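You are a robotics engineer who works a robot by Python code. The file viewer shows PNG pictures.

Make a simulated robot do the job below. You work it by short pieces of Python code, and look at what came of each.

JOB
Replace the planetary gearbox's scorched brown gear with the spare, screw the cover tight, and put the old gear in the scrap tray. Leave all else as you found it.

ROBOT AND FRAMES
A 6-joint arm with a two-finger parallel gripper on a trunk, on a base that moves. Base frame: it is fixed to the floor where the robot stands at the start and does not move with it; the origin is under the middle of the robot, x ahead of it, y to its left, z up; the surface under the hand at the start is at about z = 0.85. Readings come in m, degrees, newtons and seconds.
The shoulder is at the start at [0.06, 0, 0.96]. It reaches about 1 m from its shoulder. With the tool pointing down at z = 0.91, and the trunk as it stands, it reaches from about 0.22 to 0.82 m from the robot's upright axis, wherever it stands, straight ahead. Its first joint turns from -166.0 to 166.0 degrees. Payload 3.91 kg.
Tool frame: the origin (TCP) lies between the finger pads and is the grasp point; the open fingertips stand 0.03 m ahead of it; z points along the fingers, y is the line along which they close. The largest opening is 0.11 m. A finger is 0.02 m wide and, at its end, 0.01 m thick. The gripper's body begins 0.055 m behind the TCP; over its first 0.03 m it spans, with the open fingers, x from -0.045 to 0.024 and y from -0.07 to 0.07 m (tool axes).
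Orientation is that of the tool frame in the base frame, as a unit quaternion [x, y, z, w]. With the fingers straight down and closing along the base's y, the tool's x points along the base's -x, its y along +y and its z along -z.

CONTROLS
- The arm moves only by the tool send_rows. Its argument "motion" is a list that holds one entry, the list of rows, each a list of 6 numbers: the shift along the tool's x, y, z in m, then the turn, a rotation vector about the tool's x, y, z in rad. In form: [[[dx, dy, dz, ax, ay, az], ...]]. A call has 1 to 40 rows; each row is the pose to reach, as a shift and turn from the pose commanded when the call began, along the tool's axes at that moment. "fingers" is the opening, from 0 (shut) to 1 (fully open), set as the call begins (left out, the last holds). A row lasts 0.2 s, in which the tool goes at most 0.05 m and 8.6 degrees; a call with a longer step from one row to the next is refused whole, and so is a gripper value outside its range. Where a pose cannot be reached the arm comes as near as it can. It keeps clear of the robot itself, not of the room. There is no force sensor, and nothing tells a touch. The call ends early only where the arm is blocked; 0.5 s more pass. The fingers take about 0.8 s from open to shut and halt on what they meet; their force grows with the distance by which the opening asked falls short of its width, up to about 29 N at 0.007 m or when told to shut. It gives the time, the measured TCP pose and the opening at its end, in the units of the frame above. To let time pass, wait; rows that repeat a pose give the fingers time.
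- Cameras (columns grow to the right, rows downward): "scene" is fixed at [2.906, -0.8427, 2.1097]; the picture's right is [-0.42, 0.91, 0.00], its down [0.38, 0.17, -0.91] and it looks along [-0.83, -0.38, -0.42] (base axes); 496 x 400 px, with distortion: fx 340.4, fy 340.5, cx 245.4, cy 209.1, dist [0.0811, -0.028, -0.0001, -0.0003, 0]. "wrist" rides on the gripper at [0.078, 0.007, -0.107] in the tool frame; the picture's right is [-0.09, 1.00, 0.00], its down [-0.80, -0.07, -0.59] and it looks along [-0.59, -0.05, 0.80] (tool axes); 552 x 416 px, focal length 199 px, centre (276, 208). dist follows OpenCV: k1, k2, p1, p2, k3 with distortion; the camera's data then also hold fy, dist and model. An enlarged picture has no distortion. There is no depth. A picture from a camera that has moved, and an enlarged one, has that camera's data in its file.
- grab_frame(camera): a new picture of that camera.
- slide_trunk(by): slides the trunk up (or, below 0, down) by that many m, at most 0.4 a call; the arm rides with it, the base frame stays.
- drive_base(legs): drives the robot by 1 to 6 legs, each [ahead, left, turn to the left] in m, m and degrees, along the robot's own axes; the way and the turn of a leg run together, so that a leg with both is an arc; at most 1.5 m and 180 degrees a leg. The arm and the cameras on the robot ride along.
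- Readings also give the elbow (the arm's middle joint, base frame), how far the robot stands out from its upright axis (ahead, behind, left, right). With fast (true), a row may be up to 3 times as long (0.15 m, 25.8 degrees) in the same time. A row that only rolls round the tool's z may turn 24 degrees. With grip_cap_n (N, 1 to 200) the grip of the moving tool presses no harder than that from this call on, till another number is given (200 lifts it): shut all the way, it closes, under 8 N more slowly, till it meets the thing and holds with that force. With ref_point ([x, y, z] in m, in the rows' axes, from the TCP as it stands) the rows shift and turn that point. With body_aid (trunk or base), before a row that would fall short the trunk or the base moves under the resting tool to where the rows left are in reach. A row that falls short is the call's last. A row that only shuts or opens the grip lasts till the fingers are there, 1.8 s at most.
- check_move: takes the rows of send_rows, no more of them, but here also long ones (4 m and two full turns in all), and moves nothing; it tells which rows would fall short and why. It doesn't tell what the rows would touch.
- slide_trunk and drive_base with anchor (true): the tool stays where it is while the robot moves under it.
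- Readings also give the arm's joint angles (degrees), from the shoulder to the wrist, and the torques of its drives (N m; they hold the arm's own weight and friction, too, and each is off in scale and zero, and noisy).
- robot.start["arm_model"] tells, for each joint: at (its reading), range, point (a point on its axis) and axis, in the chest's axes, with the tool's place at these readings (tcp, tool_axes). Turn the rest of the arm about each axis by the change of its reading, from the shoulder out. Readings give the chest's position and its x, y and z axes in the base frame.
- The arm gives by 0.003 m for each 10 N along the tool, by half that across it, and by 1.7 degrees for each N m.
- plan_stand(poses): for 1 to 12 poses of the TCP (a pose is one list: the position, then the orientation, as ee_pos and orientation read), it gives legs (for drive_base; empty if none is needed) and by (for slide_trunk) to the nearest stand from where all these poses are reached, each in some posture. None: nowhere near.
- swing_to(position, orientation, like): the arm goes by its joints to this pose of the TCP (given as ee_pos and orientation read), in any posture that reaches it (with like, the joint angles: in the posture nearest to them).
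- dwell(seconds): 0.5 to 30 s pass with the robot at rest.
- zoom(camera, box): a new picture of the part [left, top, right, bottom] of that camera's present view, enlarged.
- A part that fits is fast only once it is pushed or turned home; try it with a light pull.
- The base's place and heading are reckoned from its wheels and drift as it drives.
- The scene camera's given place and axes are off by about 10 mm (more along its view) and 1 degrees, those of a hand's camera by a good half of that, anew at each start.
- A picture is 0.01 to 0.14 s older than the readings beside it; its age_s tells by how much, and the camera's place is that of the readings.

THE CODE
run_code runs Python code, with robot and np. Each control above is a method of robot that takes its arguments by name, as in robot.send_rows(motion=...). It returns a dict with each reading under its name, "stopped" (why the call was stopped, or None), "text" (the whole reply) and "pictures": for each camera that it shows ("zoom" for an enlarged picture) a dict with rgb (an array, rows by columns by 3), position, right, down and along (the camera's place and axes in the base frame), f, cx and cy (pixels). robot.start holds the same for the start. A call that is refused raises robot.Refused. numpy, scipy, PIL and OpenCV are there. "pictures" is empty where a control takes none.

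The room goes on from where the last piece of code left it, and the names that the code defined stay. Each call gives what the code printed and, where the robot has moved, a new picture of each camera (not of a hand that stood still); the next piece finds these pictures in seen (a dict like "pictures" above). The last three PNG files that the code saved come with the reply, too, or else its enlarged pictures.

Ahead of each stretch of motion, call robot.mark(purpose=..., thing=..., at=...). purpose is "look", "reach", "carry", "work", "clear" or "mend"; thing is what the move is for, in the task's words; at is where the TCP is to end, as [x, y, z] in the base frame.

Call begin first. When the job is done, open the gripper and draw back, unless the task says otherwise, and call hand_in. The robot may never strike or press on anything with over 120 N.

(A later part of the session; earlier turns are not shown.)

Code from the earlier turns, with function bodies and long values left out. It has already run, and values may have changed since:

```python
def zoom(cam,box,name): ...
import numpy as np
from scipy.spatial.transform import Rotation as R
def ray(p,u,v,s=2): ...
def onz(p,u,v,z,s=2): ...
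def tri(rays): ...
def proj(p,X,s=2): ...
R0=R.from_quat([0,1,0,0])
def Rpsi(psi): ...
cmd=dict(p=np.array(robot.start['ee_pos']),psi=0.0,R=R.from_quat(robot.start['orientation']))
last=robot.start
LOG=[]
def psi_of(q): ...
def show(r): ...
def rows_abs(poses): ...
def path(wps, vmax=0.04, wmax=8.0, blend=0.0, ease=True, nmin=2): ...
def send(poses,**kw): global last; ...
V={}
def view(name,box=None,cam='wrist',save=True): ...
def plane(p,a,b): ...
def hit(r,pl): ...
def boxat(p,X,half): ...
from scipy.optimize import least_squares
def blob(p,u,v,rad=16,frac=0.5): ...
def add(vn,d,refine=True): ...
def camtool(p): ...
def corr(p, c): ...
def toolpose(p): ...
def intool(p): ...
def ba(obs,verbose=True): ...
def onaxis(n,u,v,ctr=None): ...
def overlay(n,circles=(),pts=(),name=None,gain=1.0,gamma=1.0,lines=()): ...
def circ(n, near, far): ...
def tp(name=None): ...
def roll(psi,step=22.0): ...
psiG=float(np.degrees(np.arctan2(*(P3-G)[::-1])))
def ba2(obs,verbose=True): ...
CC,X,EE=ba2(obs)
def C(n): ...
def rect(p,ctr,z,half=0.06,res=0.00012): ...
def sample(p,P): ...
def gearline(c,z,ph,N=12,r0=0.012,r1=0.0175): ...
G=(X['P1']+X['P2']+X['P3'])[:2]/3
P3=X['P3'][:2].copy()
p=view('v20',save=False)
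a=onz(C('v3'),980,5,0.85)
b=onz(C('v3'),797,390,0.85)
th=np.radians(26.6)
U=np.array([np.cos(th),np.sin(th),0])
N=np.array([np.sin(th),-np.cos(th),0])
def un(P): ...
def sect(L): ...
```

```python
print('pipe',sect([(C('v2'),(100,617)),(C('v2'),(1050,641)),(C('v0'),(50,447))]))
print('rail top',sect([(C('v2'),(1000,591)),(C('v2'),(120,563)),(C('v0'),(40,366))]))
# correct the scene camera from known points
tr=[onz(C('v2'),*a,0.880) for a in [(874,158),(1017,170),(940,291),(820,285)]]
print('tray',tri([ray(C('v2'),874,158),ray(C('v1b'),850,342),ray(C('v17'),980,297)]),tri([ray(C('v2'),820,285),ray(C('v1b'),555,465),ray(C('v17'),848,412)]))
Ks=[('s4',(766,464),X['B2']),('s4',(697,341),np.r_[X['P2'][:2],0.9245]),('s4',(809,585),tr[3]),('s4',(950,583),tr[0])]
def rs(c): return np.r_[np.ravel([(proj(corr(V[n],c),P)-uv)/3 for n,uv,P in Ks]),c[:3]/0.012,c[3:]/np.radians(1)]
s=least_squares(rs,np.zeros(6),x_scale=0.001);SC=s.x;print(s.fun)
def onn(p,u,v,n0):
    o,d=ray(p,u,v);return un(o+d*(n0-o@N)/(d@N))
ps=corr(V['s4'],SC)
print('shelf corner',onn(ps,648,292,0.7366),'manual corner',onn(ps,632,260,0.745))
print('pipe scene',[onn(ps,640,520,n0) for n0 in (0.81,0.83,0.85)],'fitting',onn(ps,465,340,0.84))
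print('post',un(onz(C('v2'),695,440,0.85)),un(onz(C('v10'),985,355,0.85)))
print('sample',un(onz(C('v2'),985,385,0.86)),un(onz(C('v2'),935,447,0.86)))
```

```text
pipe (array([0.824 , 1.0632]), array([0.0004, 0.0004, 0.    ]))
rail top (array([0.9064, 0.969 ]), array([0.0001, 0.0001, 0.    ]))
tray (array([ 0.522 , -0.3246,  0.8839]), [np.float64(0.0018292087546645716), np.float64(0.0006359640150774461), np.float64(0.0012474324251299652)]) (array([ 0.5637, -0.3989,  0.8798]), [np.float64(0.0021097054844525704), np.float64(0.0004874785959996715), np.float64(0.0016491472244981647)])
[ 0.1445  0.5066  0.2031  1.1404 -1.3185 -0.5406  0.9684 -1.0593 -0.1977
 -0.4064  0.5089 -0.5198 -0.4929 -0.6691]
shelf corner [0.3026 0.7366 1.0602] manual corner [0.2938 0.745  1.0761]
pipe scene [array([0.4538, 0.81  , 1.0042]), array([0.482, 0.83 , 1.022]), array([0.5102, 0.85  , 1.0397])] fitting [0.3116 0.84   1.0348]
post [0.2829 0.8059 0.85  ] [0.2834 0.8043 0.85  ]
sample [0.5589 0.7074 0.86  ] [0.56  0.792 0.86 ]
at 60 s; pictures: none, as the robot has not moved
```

```python
PK=(0.25*U+0.565*N)[:2];print(PK)
robot.mark(purpose='carry',thing='old gear, stood on the mat until the cover is back on',at=[PK[0],PK[1],0.896])
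r=send(path([(PK[0],PK[1],0.99,-55),(PK[0],PK[1],0.915,-63.4)],blend=0.035,vmax=0.03)+[((PK[0],PK[1],z),-63.4) for z in (0.906,0.9,0.8965,0.8955)])
p=view('v21');tp('v21');view('v21g',boxat(p,(PK[0],PK[1],0.865),45));view('v21s',boxat(p,(0.7206,-0.4922,0.865),30))
```

```text
[ 0.4765 -0.3933]
t 62.5 stopped None pos [0.4771, -0.394, 0.897] rot [ -0.24  -0.24 -63.6 ] w 0.0143
  q [36.8, 44.2, 0.0, 71.3, 0.0, 64.3, 26.7] tau [0.8, -21.96, 0.5, -8.2, -0.99, -0.05, -0.2] chest [0.0018, -0.001, 0.9604] base [-0.0026, -0.0009, -0.1]
true tcp [ 0.4762 -0.3945  0.896 ] err mm [-0.29 -1.27  0.54] yaw err -0.12 tilt [-0.11  0.01]
at 62 s; pictures: scene, wrist, v21.png, v21g.png, v21s.png
```

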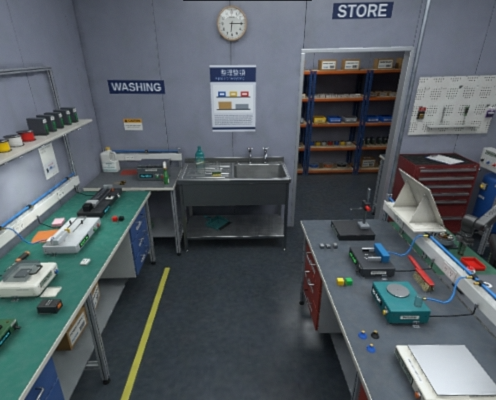

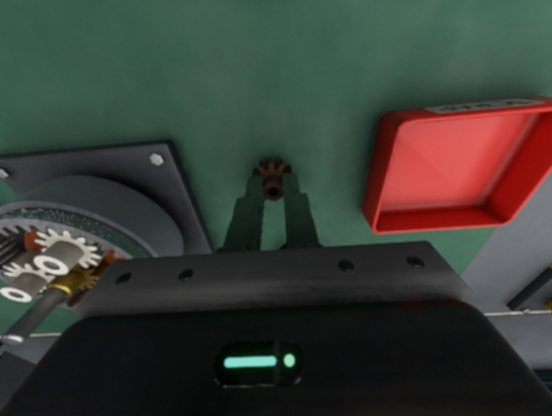

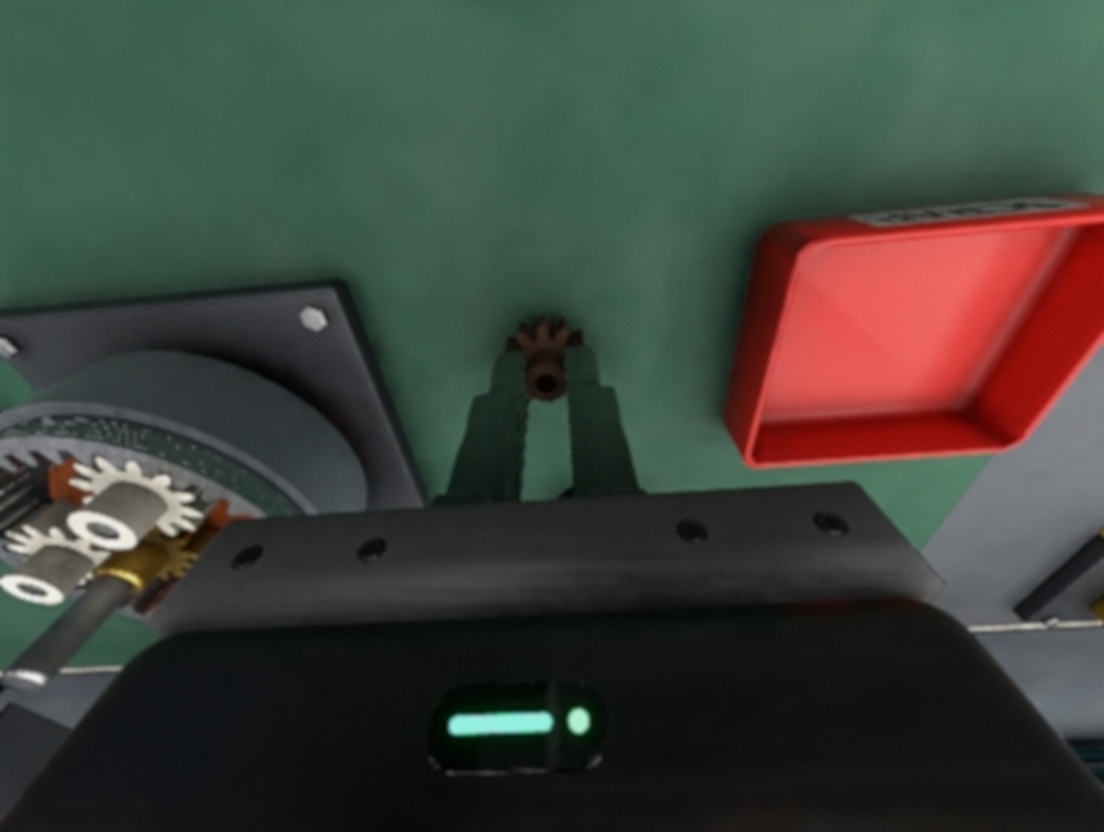

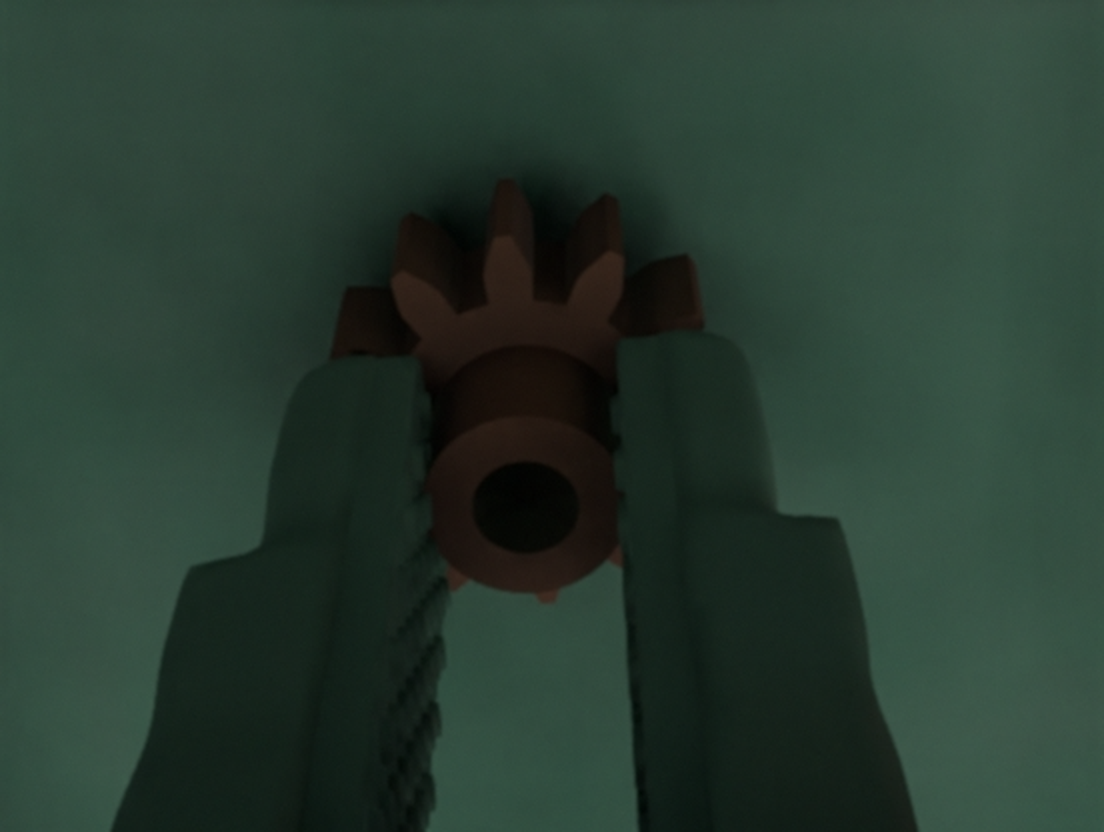

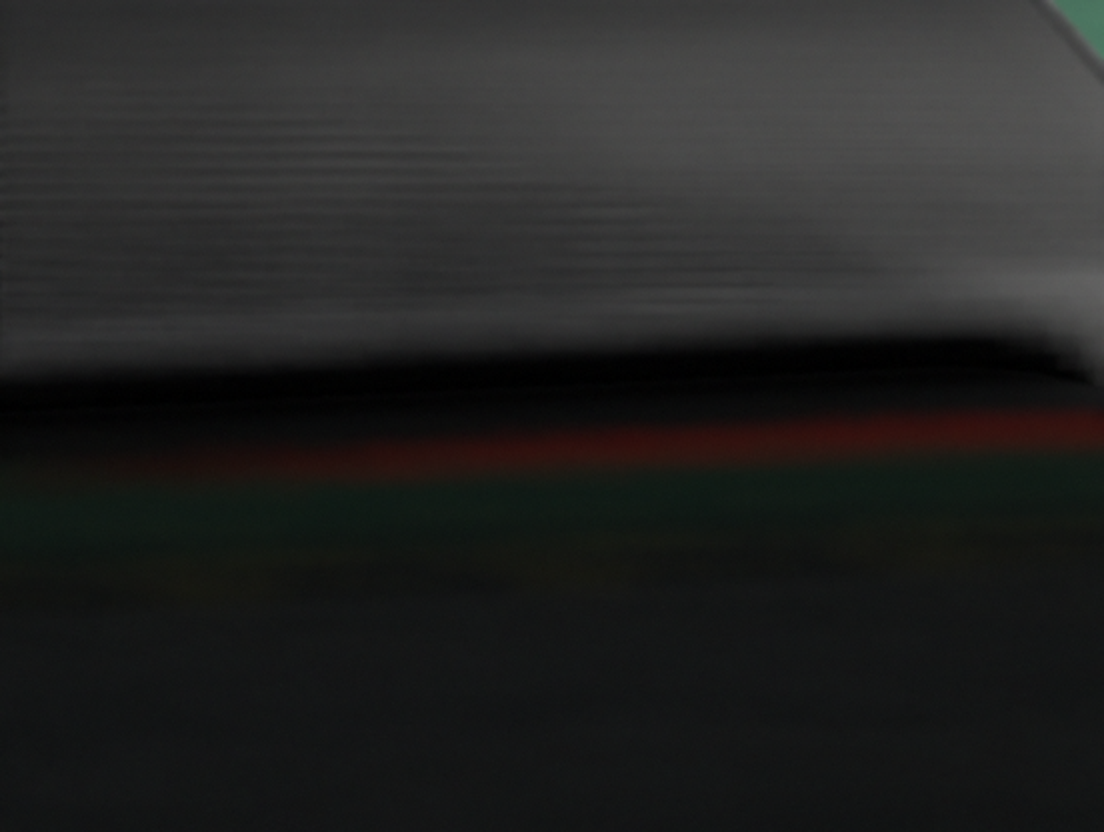

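```python
view('v21t',[410,85,552,125])
cmd['lean']=0.0
def Rpl(psi,lean): return R.from_euler('z',psi,degrees=True)*R.from_euler('y',-lean,degrees=True)*R0
def rows_abs(poses):
    rows=[];Rc=cmd['R'];prev=np.zeros(3)
    for ps in poses:
        p,psi=ps[:2];lean=ps[2] if len(ps)>2 else cmd['lean']
        d=Rc.inv().apply(np.array(p)-cmd['p'])
        rv=(Rc.inv()*Rpl(psi,lean)).as_rotvec();a=np.linalg.norm(rv)
        if a>1e-6: rv=min([rv/a*(a+2*np.pi*k) for k in (-1,0,1)],key=lambda x:np.linalg.norm(x-prev))
        prev=rv;rows.append([float(x) for x in np.r_[d,rv]])
    return rows
def path(wps,vmax=0.04,wmax=8.0,blend=0.0,ease=True,nmin=2,start=None):
    P=[np.r_[cmd['p'],cmd['psi'],cmd['lean']] if start is None else np.array(start,float)]
    for w in wps: P.append(np.r_[w,P[-1][4]][:5].astype(float))
    def L(a,b): return max(np.linalg.norm(a[:3]-b[:3])/vmax,np.linalg.norm(a[3:]-b[3:])/wmax,1e-9)
    pts=[P[0]]
    for i in range(1,len(P)-1):
        a,b,c=P[i-1],P[i],P[i+1];la=np.linalg.norm(a[:3]-b[:3]);lc=np.linalg.norm(c[:3]-b[:3])
        if blend>0 and la>1e-4 and lc>1e-4:
            s=b+(a-b)*min(0.5,blend/la);e=b+(c-b)*min(0.5,blend/lc)
            for t in np.linspace(0,1,12): pts.append((1-t)**2*s+2*t*(1-t)*b+t*t*e)
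        else: pts.append(b)
    pts.append(P[-1]);pts=np.array(pts)
    s=np.r_[0,np.cumsum([L(pts[i],pts[i+1]) for i in range(len(pts)-1)])]
    n=max(nmin,int(np.ceil(s[-1]+(1.5 if ease else 0))));w=np.ones(n)
    if ease and n>=4: w[0]=0.55;w[-1]=0.35;w[-2]=0.8
    u=np.cumsum(w)/w.sum()*s[-1]
    out=np.array([[np.interp(x,s,pts[:,k]) for k in range(5)] for x in u])
    return [(o[:3],o[3],o[4]) for o in out]
def send(poses,**kw):
    global last
    r=robot.send_rows(motion=[rows_abs(poses)],**kw); last=r
    cmd['p']=np.array(poses[-1][0],float);cmd['psi']=float(poses[-1][1])
    if len(poses[-1])>2: cmd['lean']=float(poses[-1][2])
    cmd['R']=Rpl(cmd['psi'],cmd['lean'])
    LOG.append({k:v for k,v in r.items() if k!='pictures'});show(r)
    if r['stopped']: print(r['text'])
    return r
robot.mark(purpose='clear',thing='old gear',at=[PK[0],PK[1],0.975])
r=send([(cmd['p'],cmd['psi'])]*3+path([(PK[0],PK[1],0.975,-63.4)],vmax=0.03),fingers=0.31)
p=view('v22',save=False);a0,b0=tp('v22');view('v22w',[0,60,330,260],save=False)
robot.mark(purpose='reach',thing='spare gear',at=[0.7206,-0.4922,0.895])
r=robot.drive_base(legs=[[0.18,0.04,0]]);last=r;show(r)
p=view('v23');a1,b1=tp('v23')
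dR=b1*b0.inv();print(a1-a0,dR.as_rotvec(degrees=True))
```

```text
t 64.7 stopped None pos [0.4772, -0.394, 0.9752] rot [ -0.12  -0.12 -63.6 ] w 0.0345
  q [36.7, 39.2, 0.0, 66.0, 0.0, 74.6, 26.8] tau [0.79, -21.42, 1.04, -8.5, -1.11, -0.09, -0.19] chest [0.0017, -0.001, 0.9604] base [-0.0026, -0.0009, -0.1]
true tcp [ 0.4774 -0.3937  0.9744] err mm [ 0.83 -0.41 -0.64] yaw err -0.01 tilt [-0.05  0.03]
t 66.5 stopped None pos [0.653, -0.3557, 0.9759] rot [ -0.12   0.12 -63.91] w 0.0345
  q [36.7, 39.3, 0.0, 66.0, 0.0, 74.6, 26.7] tau [0.82, -21.49, 0.67, -8.61, -1.16, -0.11, -0.21] chest [0.1807, 0.0379, 0.9596] base [0.1747, 0.0413, -0.7]
true tcp [ 0.6539 -0.356   0.9743] err mm [177.39  37.22  -0.71] yaw err -0.44 tilt [ 0.02 -0.06]
[ 0.1766  0.0376 -0.0001] [ 0.0227  0.1021 -0.4279]
at 66 s; pictures: scene, wrist, v21t.png, v23.png
```

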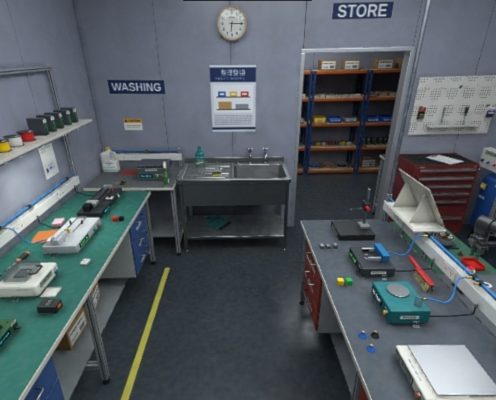

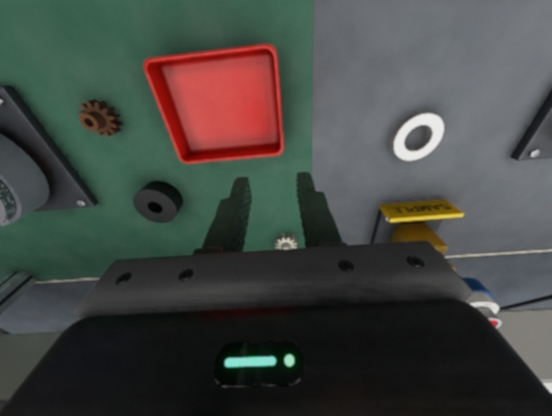

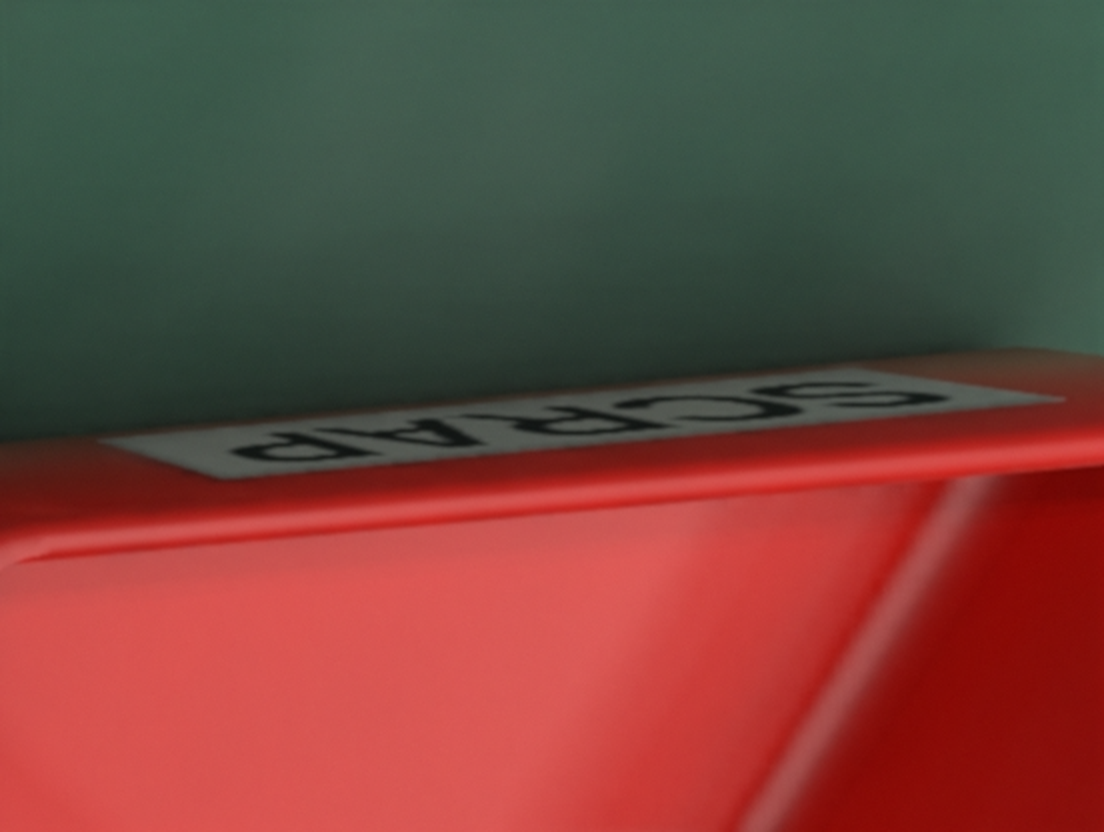

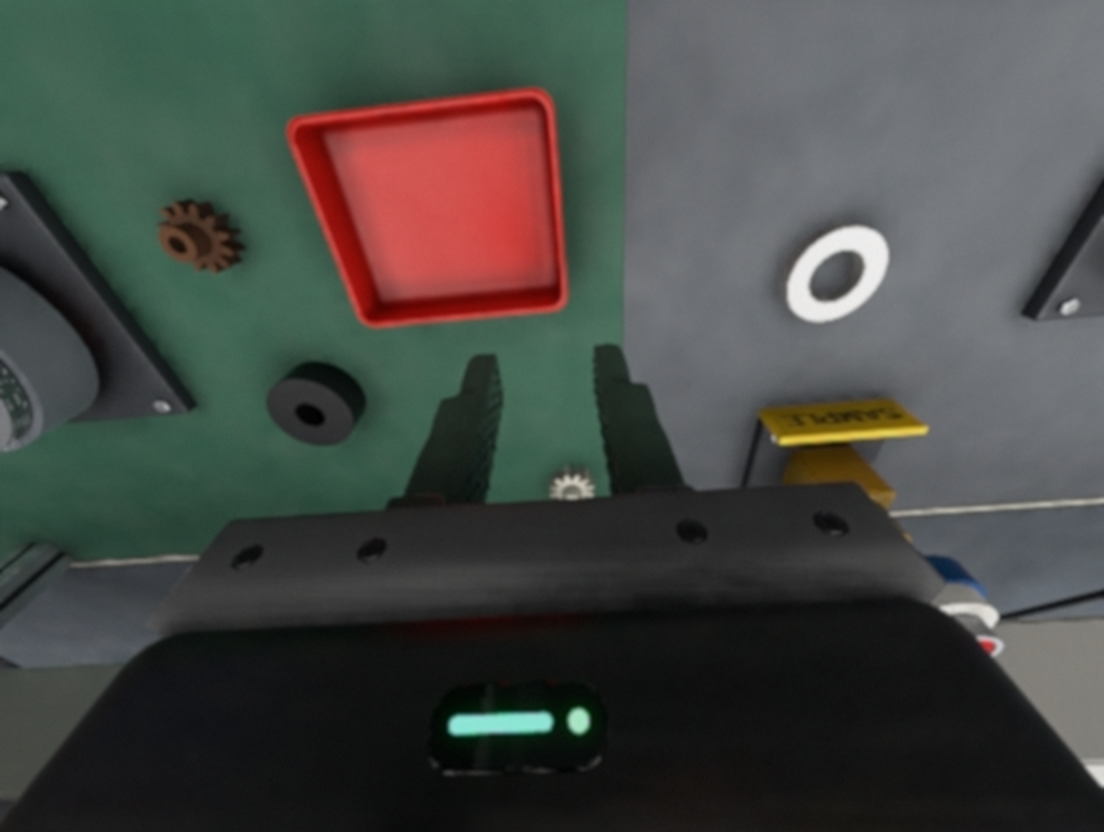

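```python
cmd['p']=cmd['p']+(a1-a0);cmd['psi']+=-0.5;cmd['R']=Rpl(cmd['psi'],0)
def tp(name=None):
    p=V[name] if name else view('_t',save=False)
    a,b=toolpose(p);e=(b*cmd['R'].inv()).as_rotvec(degrees=True)
    print('true tcp',a,'err mm',((a-cmd['p'])*1000).round(2),'rot err',e.round(2));return a,b
view('v23s',[262,222,310,258],save=False);view('v23l',[0,80,200,230],save=False)
print('B3',onz(C('v23'),162,407,0.8635)-X['B3'],'stand',onz(C('v23'),310,414,0.8715),'old',onz(C('v23'),177,243,0.874))
SP=np.array([0.7206,-0.4922])+(onz(C('v23'),162,407,0.8635)-X['B3'])[:2];print(SP)
def tcp_for(tip,psi,lean): return np.array(tip)-Rpl(psi,lean).apply([0,0,0.03])
pre=tcp_for([*SP,0.8655],-63.4,10)-Rpl(-63.4,10).apply([0,0,0.04])
ps=path([(*(pre+[0,0,0.02]-0.02*N),-63.4,9),(*pre,-63.4,10)],blend=0.02,vmax=0.03)
print(robot.check_move(motion=[rows_abs(ps)])['text'])
r=send(ps)
p=view('v24');tp('v24');view('v24s',boxat(p,(*SP,0.865),36));view('s5',[405,205,496,300],cam='scene')
```

```text
B3 [0.0015 0.0009 0.0002] stand [ 0.5394 -0.4761  0.8715] old [ 0.4789 -0.3908  0.874 ]
[ 0.7221 -0.4913]
every row is in reach
t 68.3 stopped None pos [0.7185, -0.4826, 0.9331] rot [ -5.56  -8.82 -63.32] w 0.0345
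  q [40.7, 55.0, 0.0, 45.5, -4.2, 70.4, 23.4] tau [0.55, -27.34, 0.91, -8.52, -1.26, -0.31, -0.2] chest [0.181, 0.0376, 0.9596] base [0.1748, 0.0414, -0.7]
true tcp [ 0.7177 -0.4831  0.9338] err mm [ 0.98 -2.66 -0.65] rot err [ 0.09  0.16 -0.02]
at 68 s; pictures: scene, wrist, v24.png, v24s.png, s5.png
```

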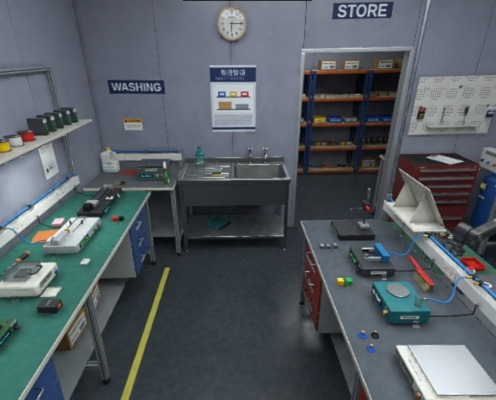

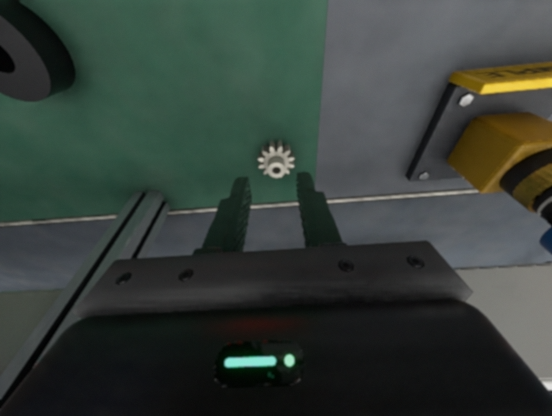

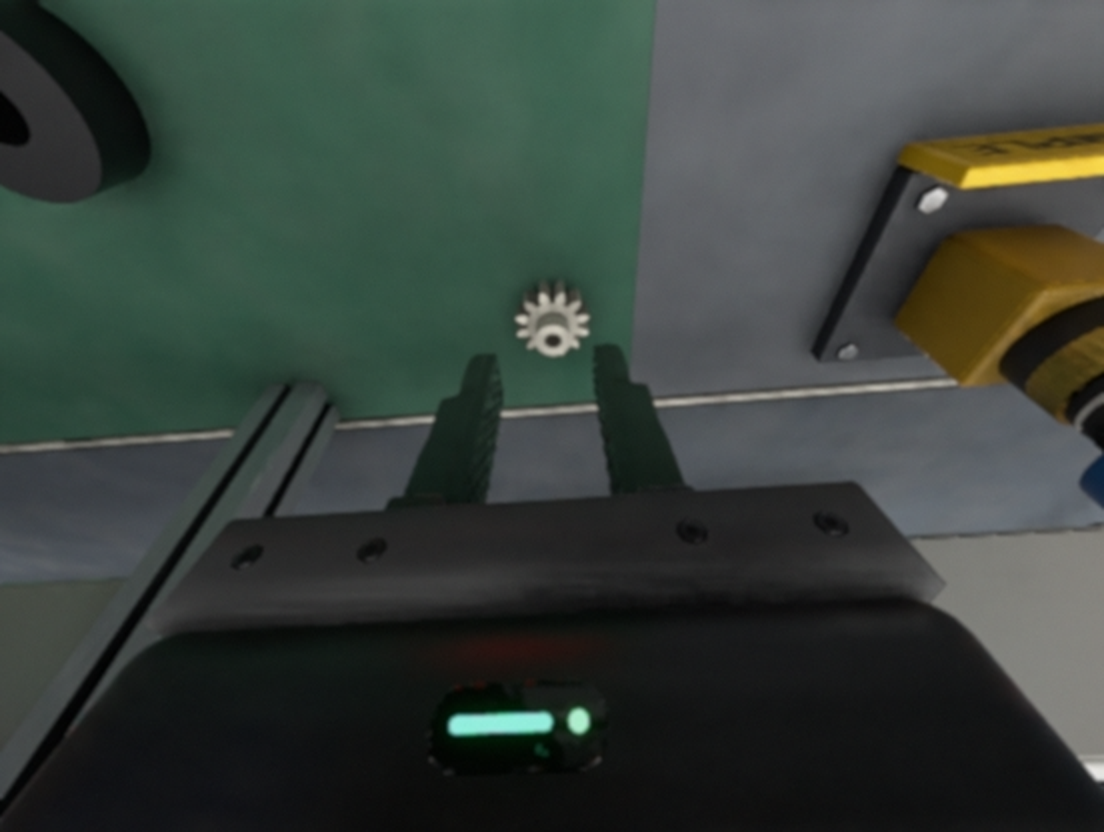

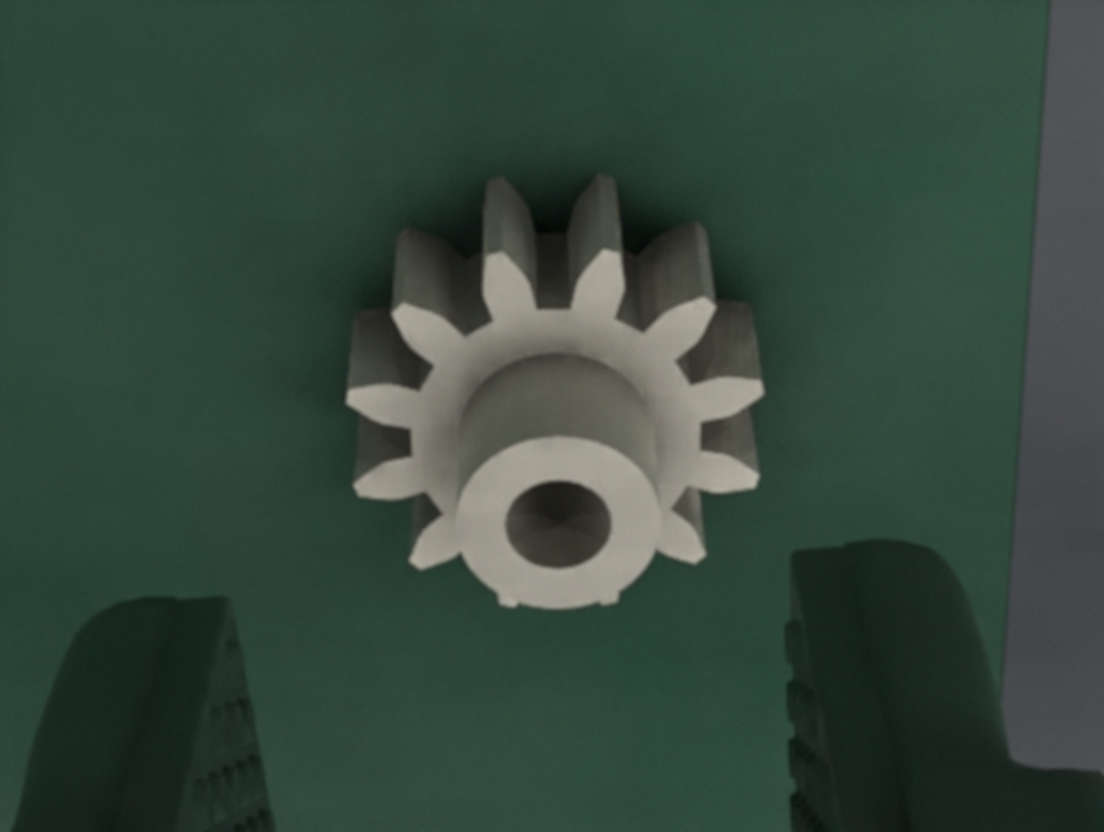

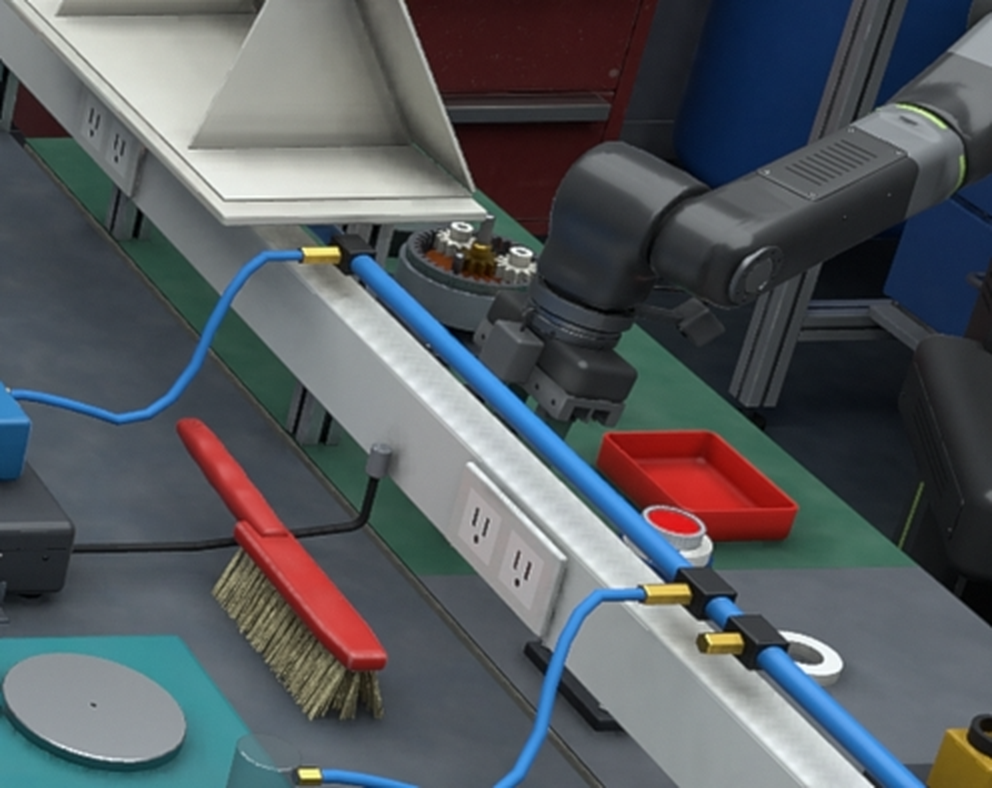

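```python
def fitgear(p,tips,hub,c0,z0,r=0.0175,fixz=False,bottoms=()):
    T=np.array([onz(p,*uv,z0)[:2] for uv in tips]);ang=np.degrees(np.arctan2(*(T-c0).T[::-1]))
    ph0=np.degrees(np.angle(np.exp(1j*np.radians(ang*12)).sum()))/12;k=np.round((ang-ph0)/30)
    def res(x):
        a=np.radians(x[3]*100+30*k);z=z0 if fixz else x[2]
        e=[proj(p,[x[0]+r*np.cos(t),x[1]+r*np.sin(t),z])-uv for t,uv in zip(a,tips)]
        if hub is not None: e.append(proj(p,[x[0],x[1],z+0.012])-hub)
        return np.r_[np.ravel(e),(x[2]-z0)*10]
    s=least_squares(res,[c0[0],c0[1],z0,ph0/100],x_scale=0.001)
    print('ctr',s.x[:3],'phase',round(s.x[3]*100%30,2),'rms px',np.sqrt(np.mean(s.fun**2)).round(2),'hub res',s.fun[-3:-1].round(1));return s.x[:3],s.x[3]*100%30
tips=[(496,251),(611,250),(711,300),(763,385),(757,481),(701,559),(610,602),(509,605),(415,565),(355,491),(348,396),(397,307)]
c,ph=fitgear(C('v24s'),tips,(558,523),SP,0.862)
c2,ph=fitgear(C('v24s'),tips,(558,523),SP,0.862,fixz=True)
print(onz(C('v24s'),505,523,0.874)-onz(C('v24s'),611,523,0.874),onz(C('v24s'),457,523,0.874)-onz(C('v24s'),660,523,0.874))
```

```text
ctr [ 0.7263 -0.4956  0.8572] phase 7.69 rms px 0.74 hub res [0.9 0.4]
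ctr [ 0.7251 -0.4928  0.862 ] phase 7.69 rms px 4.12 hub res [1.  3.8]
[-0.0076 -0.0029  0.    ] [-0.0145 -0.0056  0.    ]
at 68 s; pictures: none, as the robot has not moved
```

```python
p=C('v17g')
print('planet hub dia',np.linalg.norm(onz(p,213,329,0.9245)-onz(p,358,329,0.9245)),np.linalg.norm(onz(p,679,286,0.9245)-onz(p,827,286,0.9245)),'hole',np.linalg.norm(onz(p,716,286,0.9245)-onz(p,790,286,0.9245)))
fitgear(p,[(268,141),(358,150),(419,208),(447,297),(394,432),(329,457),(260,445),(195,396),(158,320),(159,240),(200,173)],(286,329),X['P1'][:2],0.9125)
overlay('v23s',lines=[(gearline(c,c[2],ph),'red'),(gearline(c2,c2[2],ph),'cyan')])
print('held old gear');fitgear(C('v21g'),[(393,278),(503,238),(617,253),(546,602)],(526,506),PK,0.862)
view('v24f',[225,160,325,215]);view('v24b',[400,70,500,200])
```

```text
planet hub dia 0.016198139056193453 0.01628233002272197 hole 0.008141164824524955
ctr [ 0.3382 -0.4997  0.9127] phase 26.71 rms px 2.32 hub res [0.1 1.5]
held old gear
ctr [ 0.4761 -0.395   0.8608] phase 27.38 rms px 1.56 hub res [-1.   0.8]
at 68 s; pictures: v23s_o.png, v24f.png, v24b.png
```

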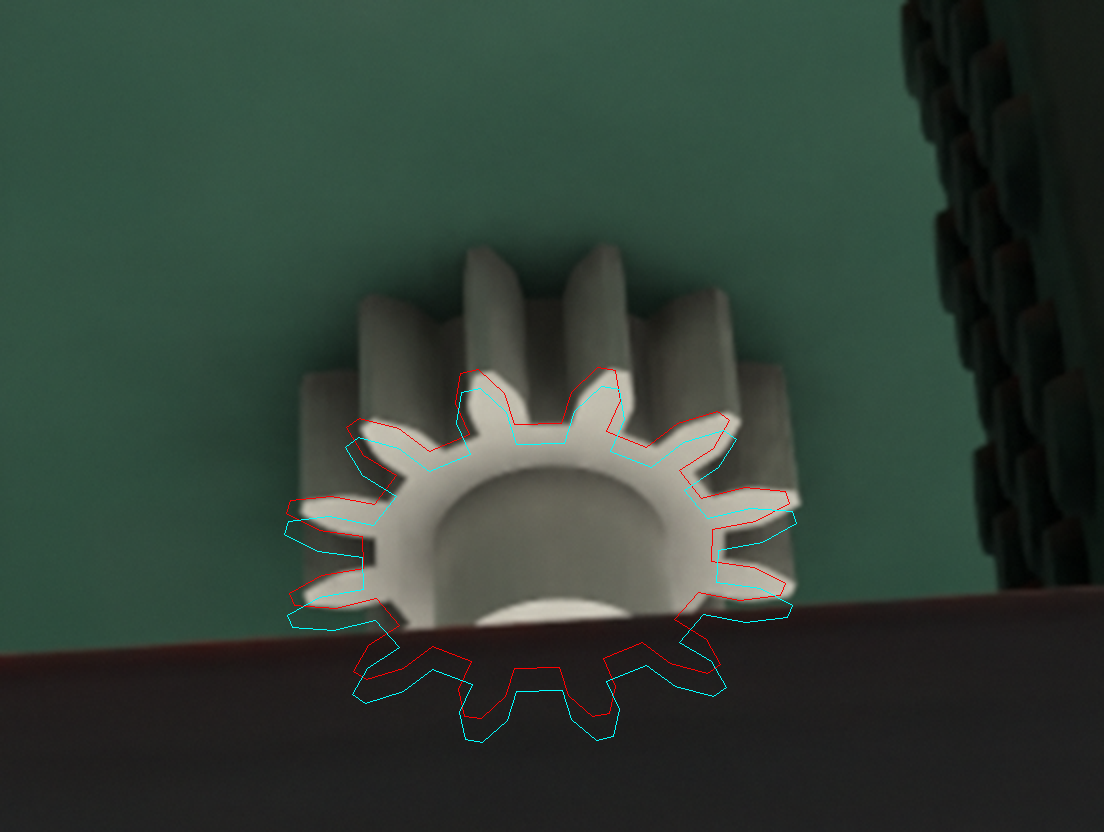

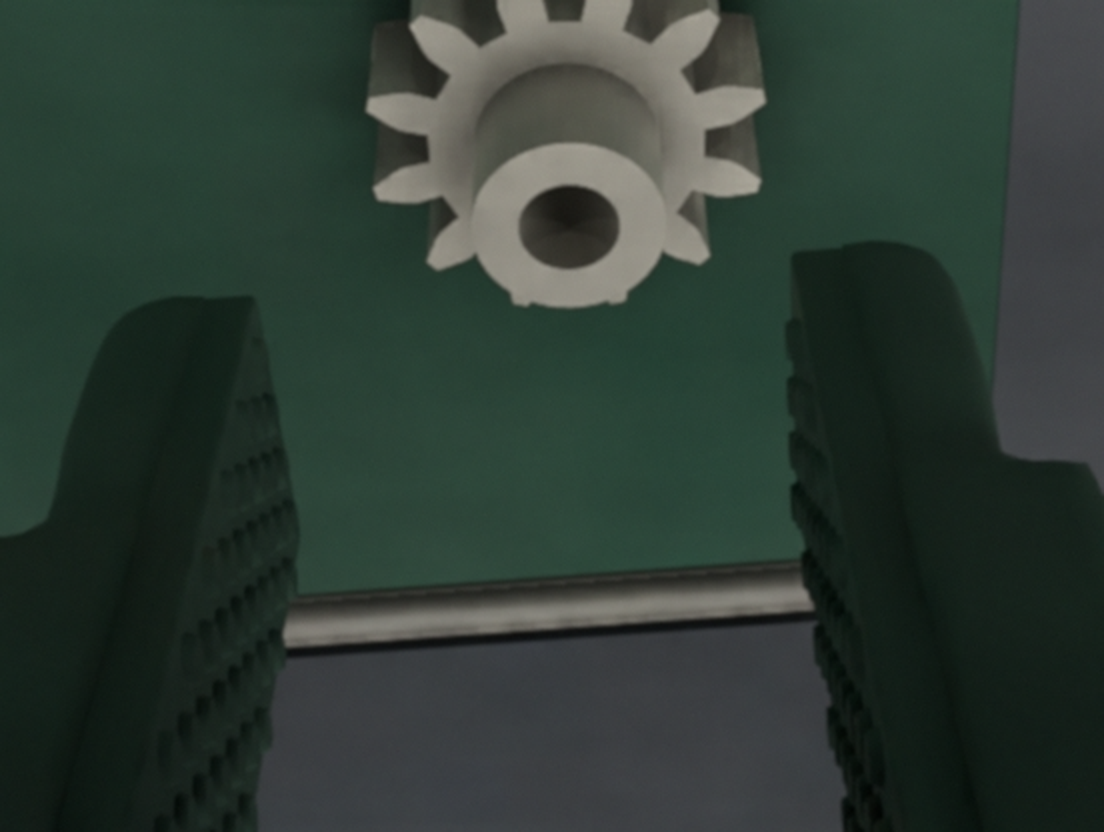

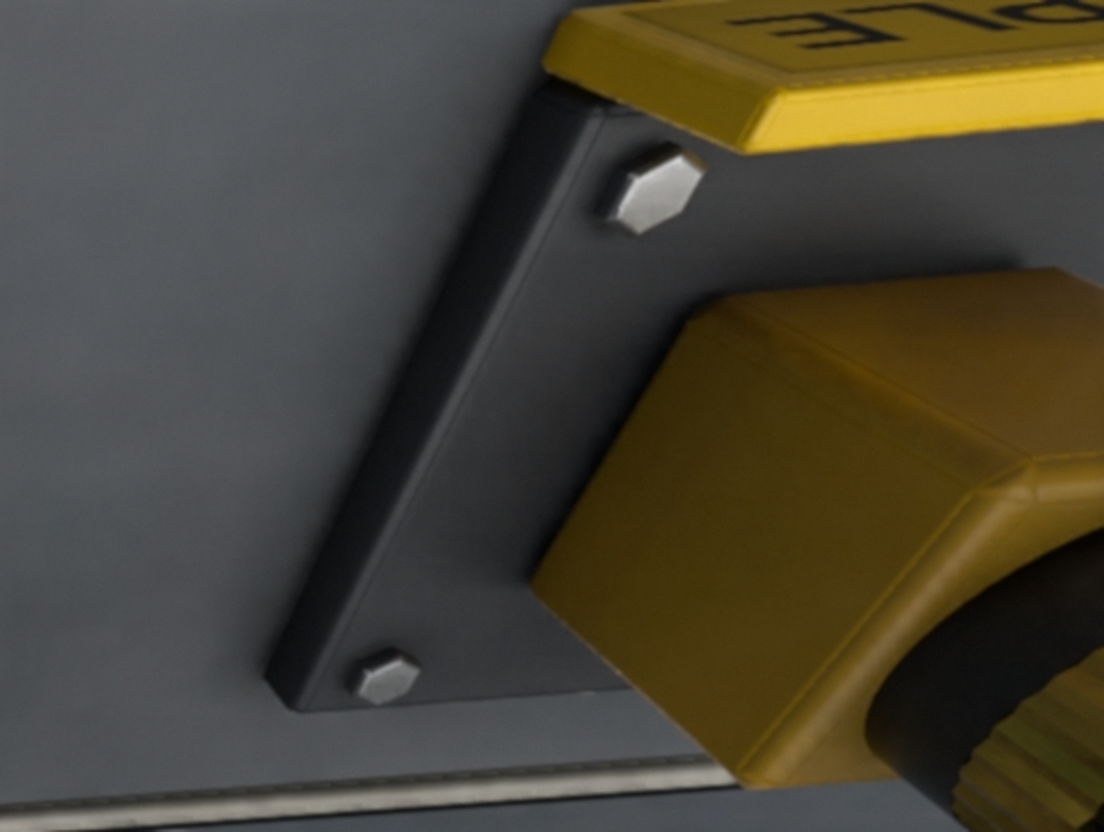

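```python
SP=c[:2].copy();zt=0.8575
cmd['p']=cmd['p']+np.array([0.0008,-0.0018,-0.0003])
gp=tcp_for([*SP,zt+0.004],-63.4,10)+0.0005*N
r=send(path([(*gp,-63.4,10)],vmax=0.012))
p=view('v25',save=False);tp('v25');view('v25s',boxat(p,(*SP,0.865),40))
overlay('v25s',lines=[(gearline(c,c[2],ph),'red')],pts=[((*SP,c[2]+0.012),'red')])
```

```text
t 69.7 stopped None pos [0.7246, -0.4914, 0.8923] rot [ -5.68  -8.7  -63.32] w 0.0345
  q [40.8, 58.7, 0.0, 45.3, -4.3, 66.8, 23.6] tau [1.06, -29.05, 0.68, -8.16, -1.19, -0.4, -0.15] chest [0.1811, 0.0375, 0.9596] base [0.1748, 0.0414, -0.7]
true tcp [ 0.7253 -0.4926  0.8909] err mm [ 1.09 -1.2  -0.15] rot err [ 0.    0.21 -0.14]
at 70 s; pictures: scene, wrist, v25s.png, v25s_o.png
```

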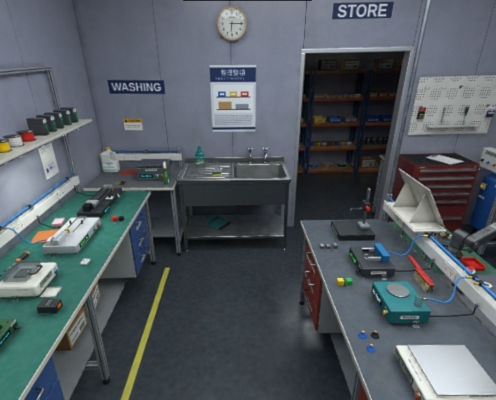

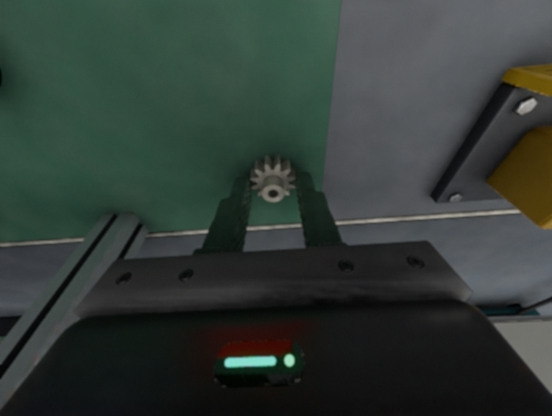

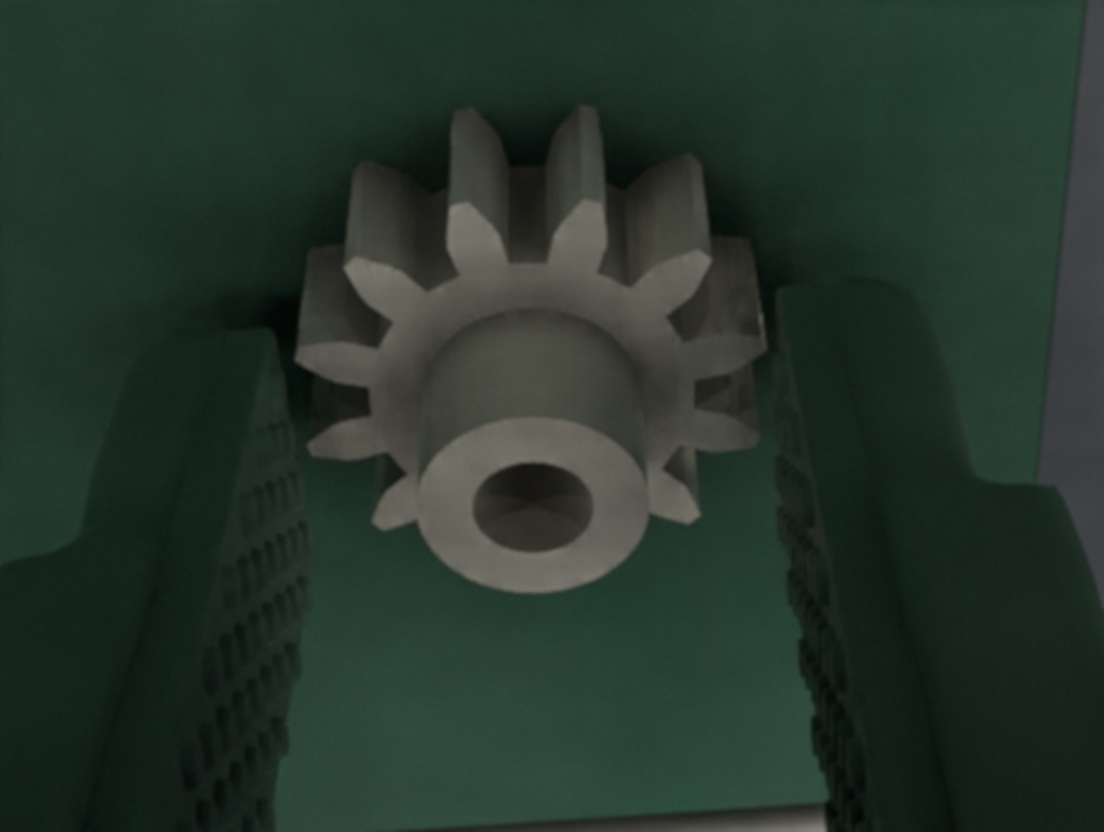

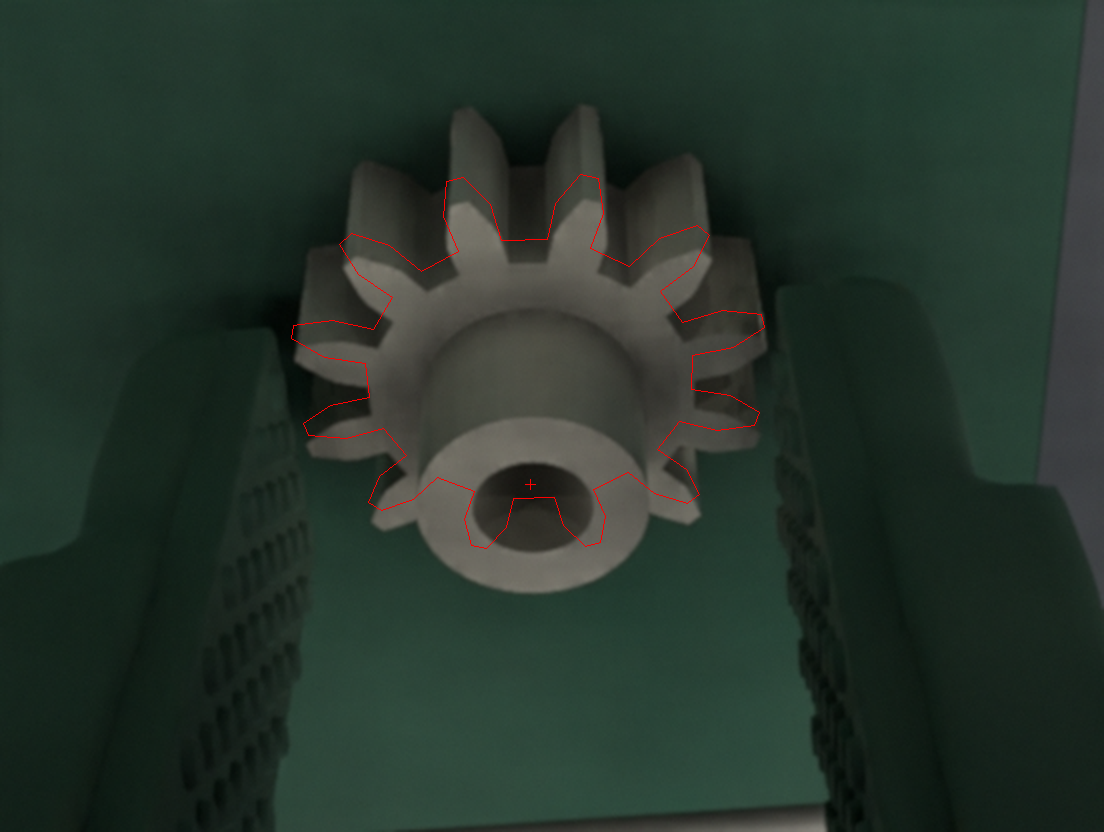

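```python
tips=[(461,203),(591,202),(705,254),(766,343),(759,440),(695,520),(378,527),(310,451),(297,352),(350,262)]
c,ph=fitgear(C('v25s'),tips,(533,507),SP,0.858)
a,b=toolpose(V['v25s']);print('gear in tool',b.inv().apply(c-a),'hub top',b.inv().apply(c+[0,0,0.012]-a))
print('tip corners z',[(a+b.apply([x,0,0.03]))[2]-c[2] for x in (-0.01,0.01)])
```

```text
ctr [ 0.7271 -0.497   0.8577] phase 7.57 rms px 0.85 hub res [ 0.5 -0.4]
gear in tool [ 0.001  -0.0003  0.0335] hub top [-0.001  -0.0003  0.0217]
tip corners z [np.float64(0.005369752682696682), np.float64(0.0019304461089555414)]
at 70 s; pictures: none, as the robot has not moved
```

```python
r=send([(cmd['p'],cmd['psi'])],fingers=0.0)
bx=[235,148,312,212]
view('v26s',bx);tp('v26s')
drift=np.array([0.002,0.0,0])
tgt=tcp_for([*(P3+drift[:2]),0.965],-44.4,10)
robot.mark(purpose='carry',thing='spare gear, to the empty pin',at=[float(x) for x in tgt-[0,0,0.05]])
w1=cmd['p']-Rpl(-63.4,10).apply([0,0,0.05]);w2=0.40*U+0.645*N+[0,0,0.985]
ps=path([(*w1,-63.4,10),(*w2,-58,10),(*tgt,-44.4,10)],blend=0.04,vmax=0.035)
print(robot.check_move(motion=[rows_abs(ps)])['text'])
r=send(ps)
p=view('v27');tp('v27');view('v27s',bx,save=False);view('v27g',boxat(p,(G[0],G[1],0.90),85))
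```

```text
t 70.5 stopped None pos [0.7246, -0.4913, 0.8927] rot [ -5.68  -8.82 -63.32] w 0.0142
  q [40.9, 58.7, 0.0, 45.1, -4.3, 67.1, 23.5] tau [1.99, -23.92, 0.87, -7.24, -1.1, -0.12, -0.15] chest [0.1808, 0.038, 0.9597] base [0.1749, 0.0414, -0.7]
true tcp [ 0.7251 -0.4916  0.8932] err mm [ 0.89 -0.21  2.17] rot err [-0.13  0.19  0.03]
every row is in reach
t 74.3 stopped None pos [0.3891, -0.499, 0.9968] rot [ -3.76  -9.52 -44.21] w 0.0141
  q [68.8, 32.7, 0.0, 72.9, 4.6, 65.4, -26.5] tau [0.74, -19.31, 0.67, -8.68, -1.08, -0.36, -0.21] chest [0.1797, 0.0373, 0.9597] base [0.1748, 0.0414, -0.7]
true tcp [ 0.3895 -0.4995  0.9948] err mm [ 1.09 -0.54  0.29] rot err [0.14 0.01 0.11]
at 74 s; pictures: scene, wrist, v26s.png, v27.png, v27g.png
```

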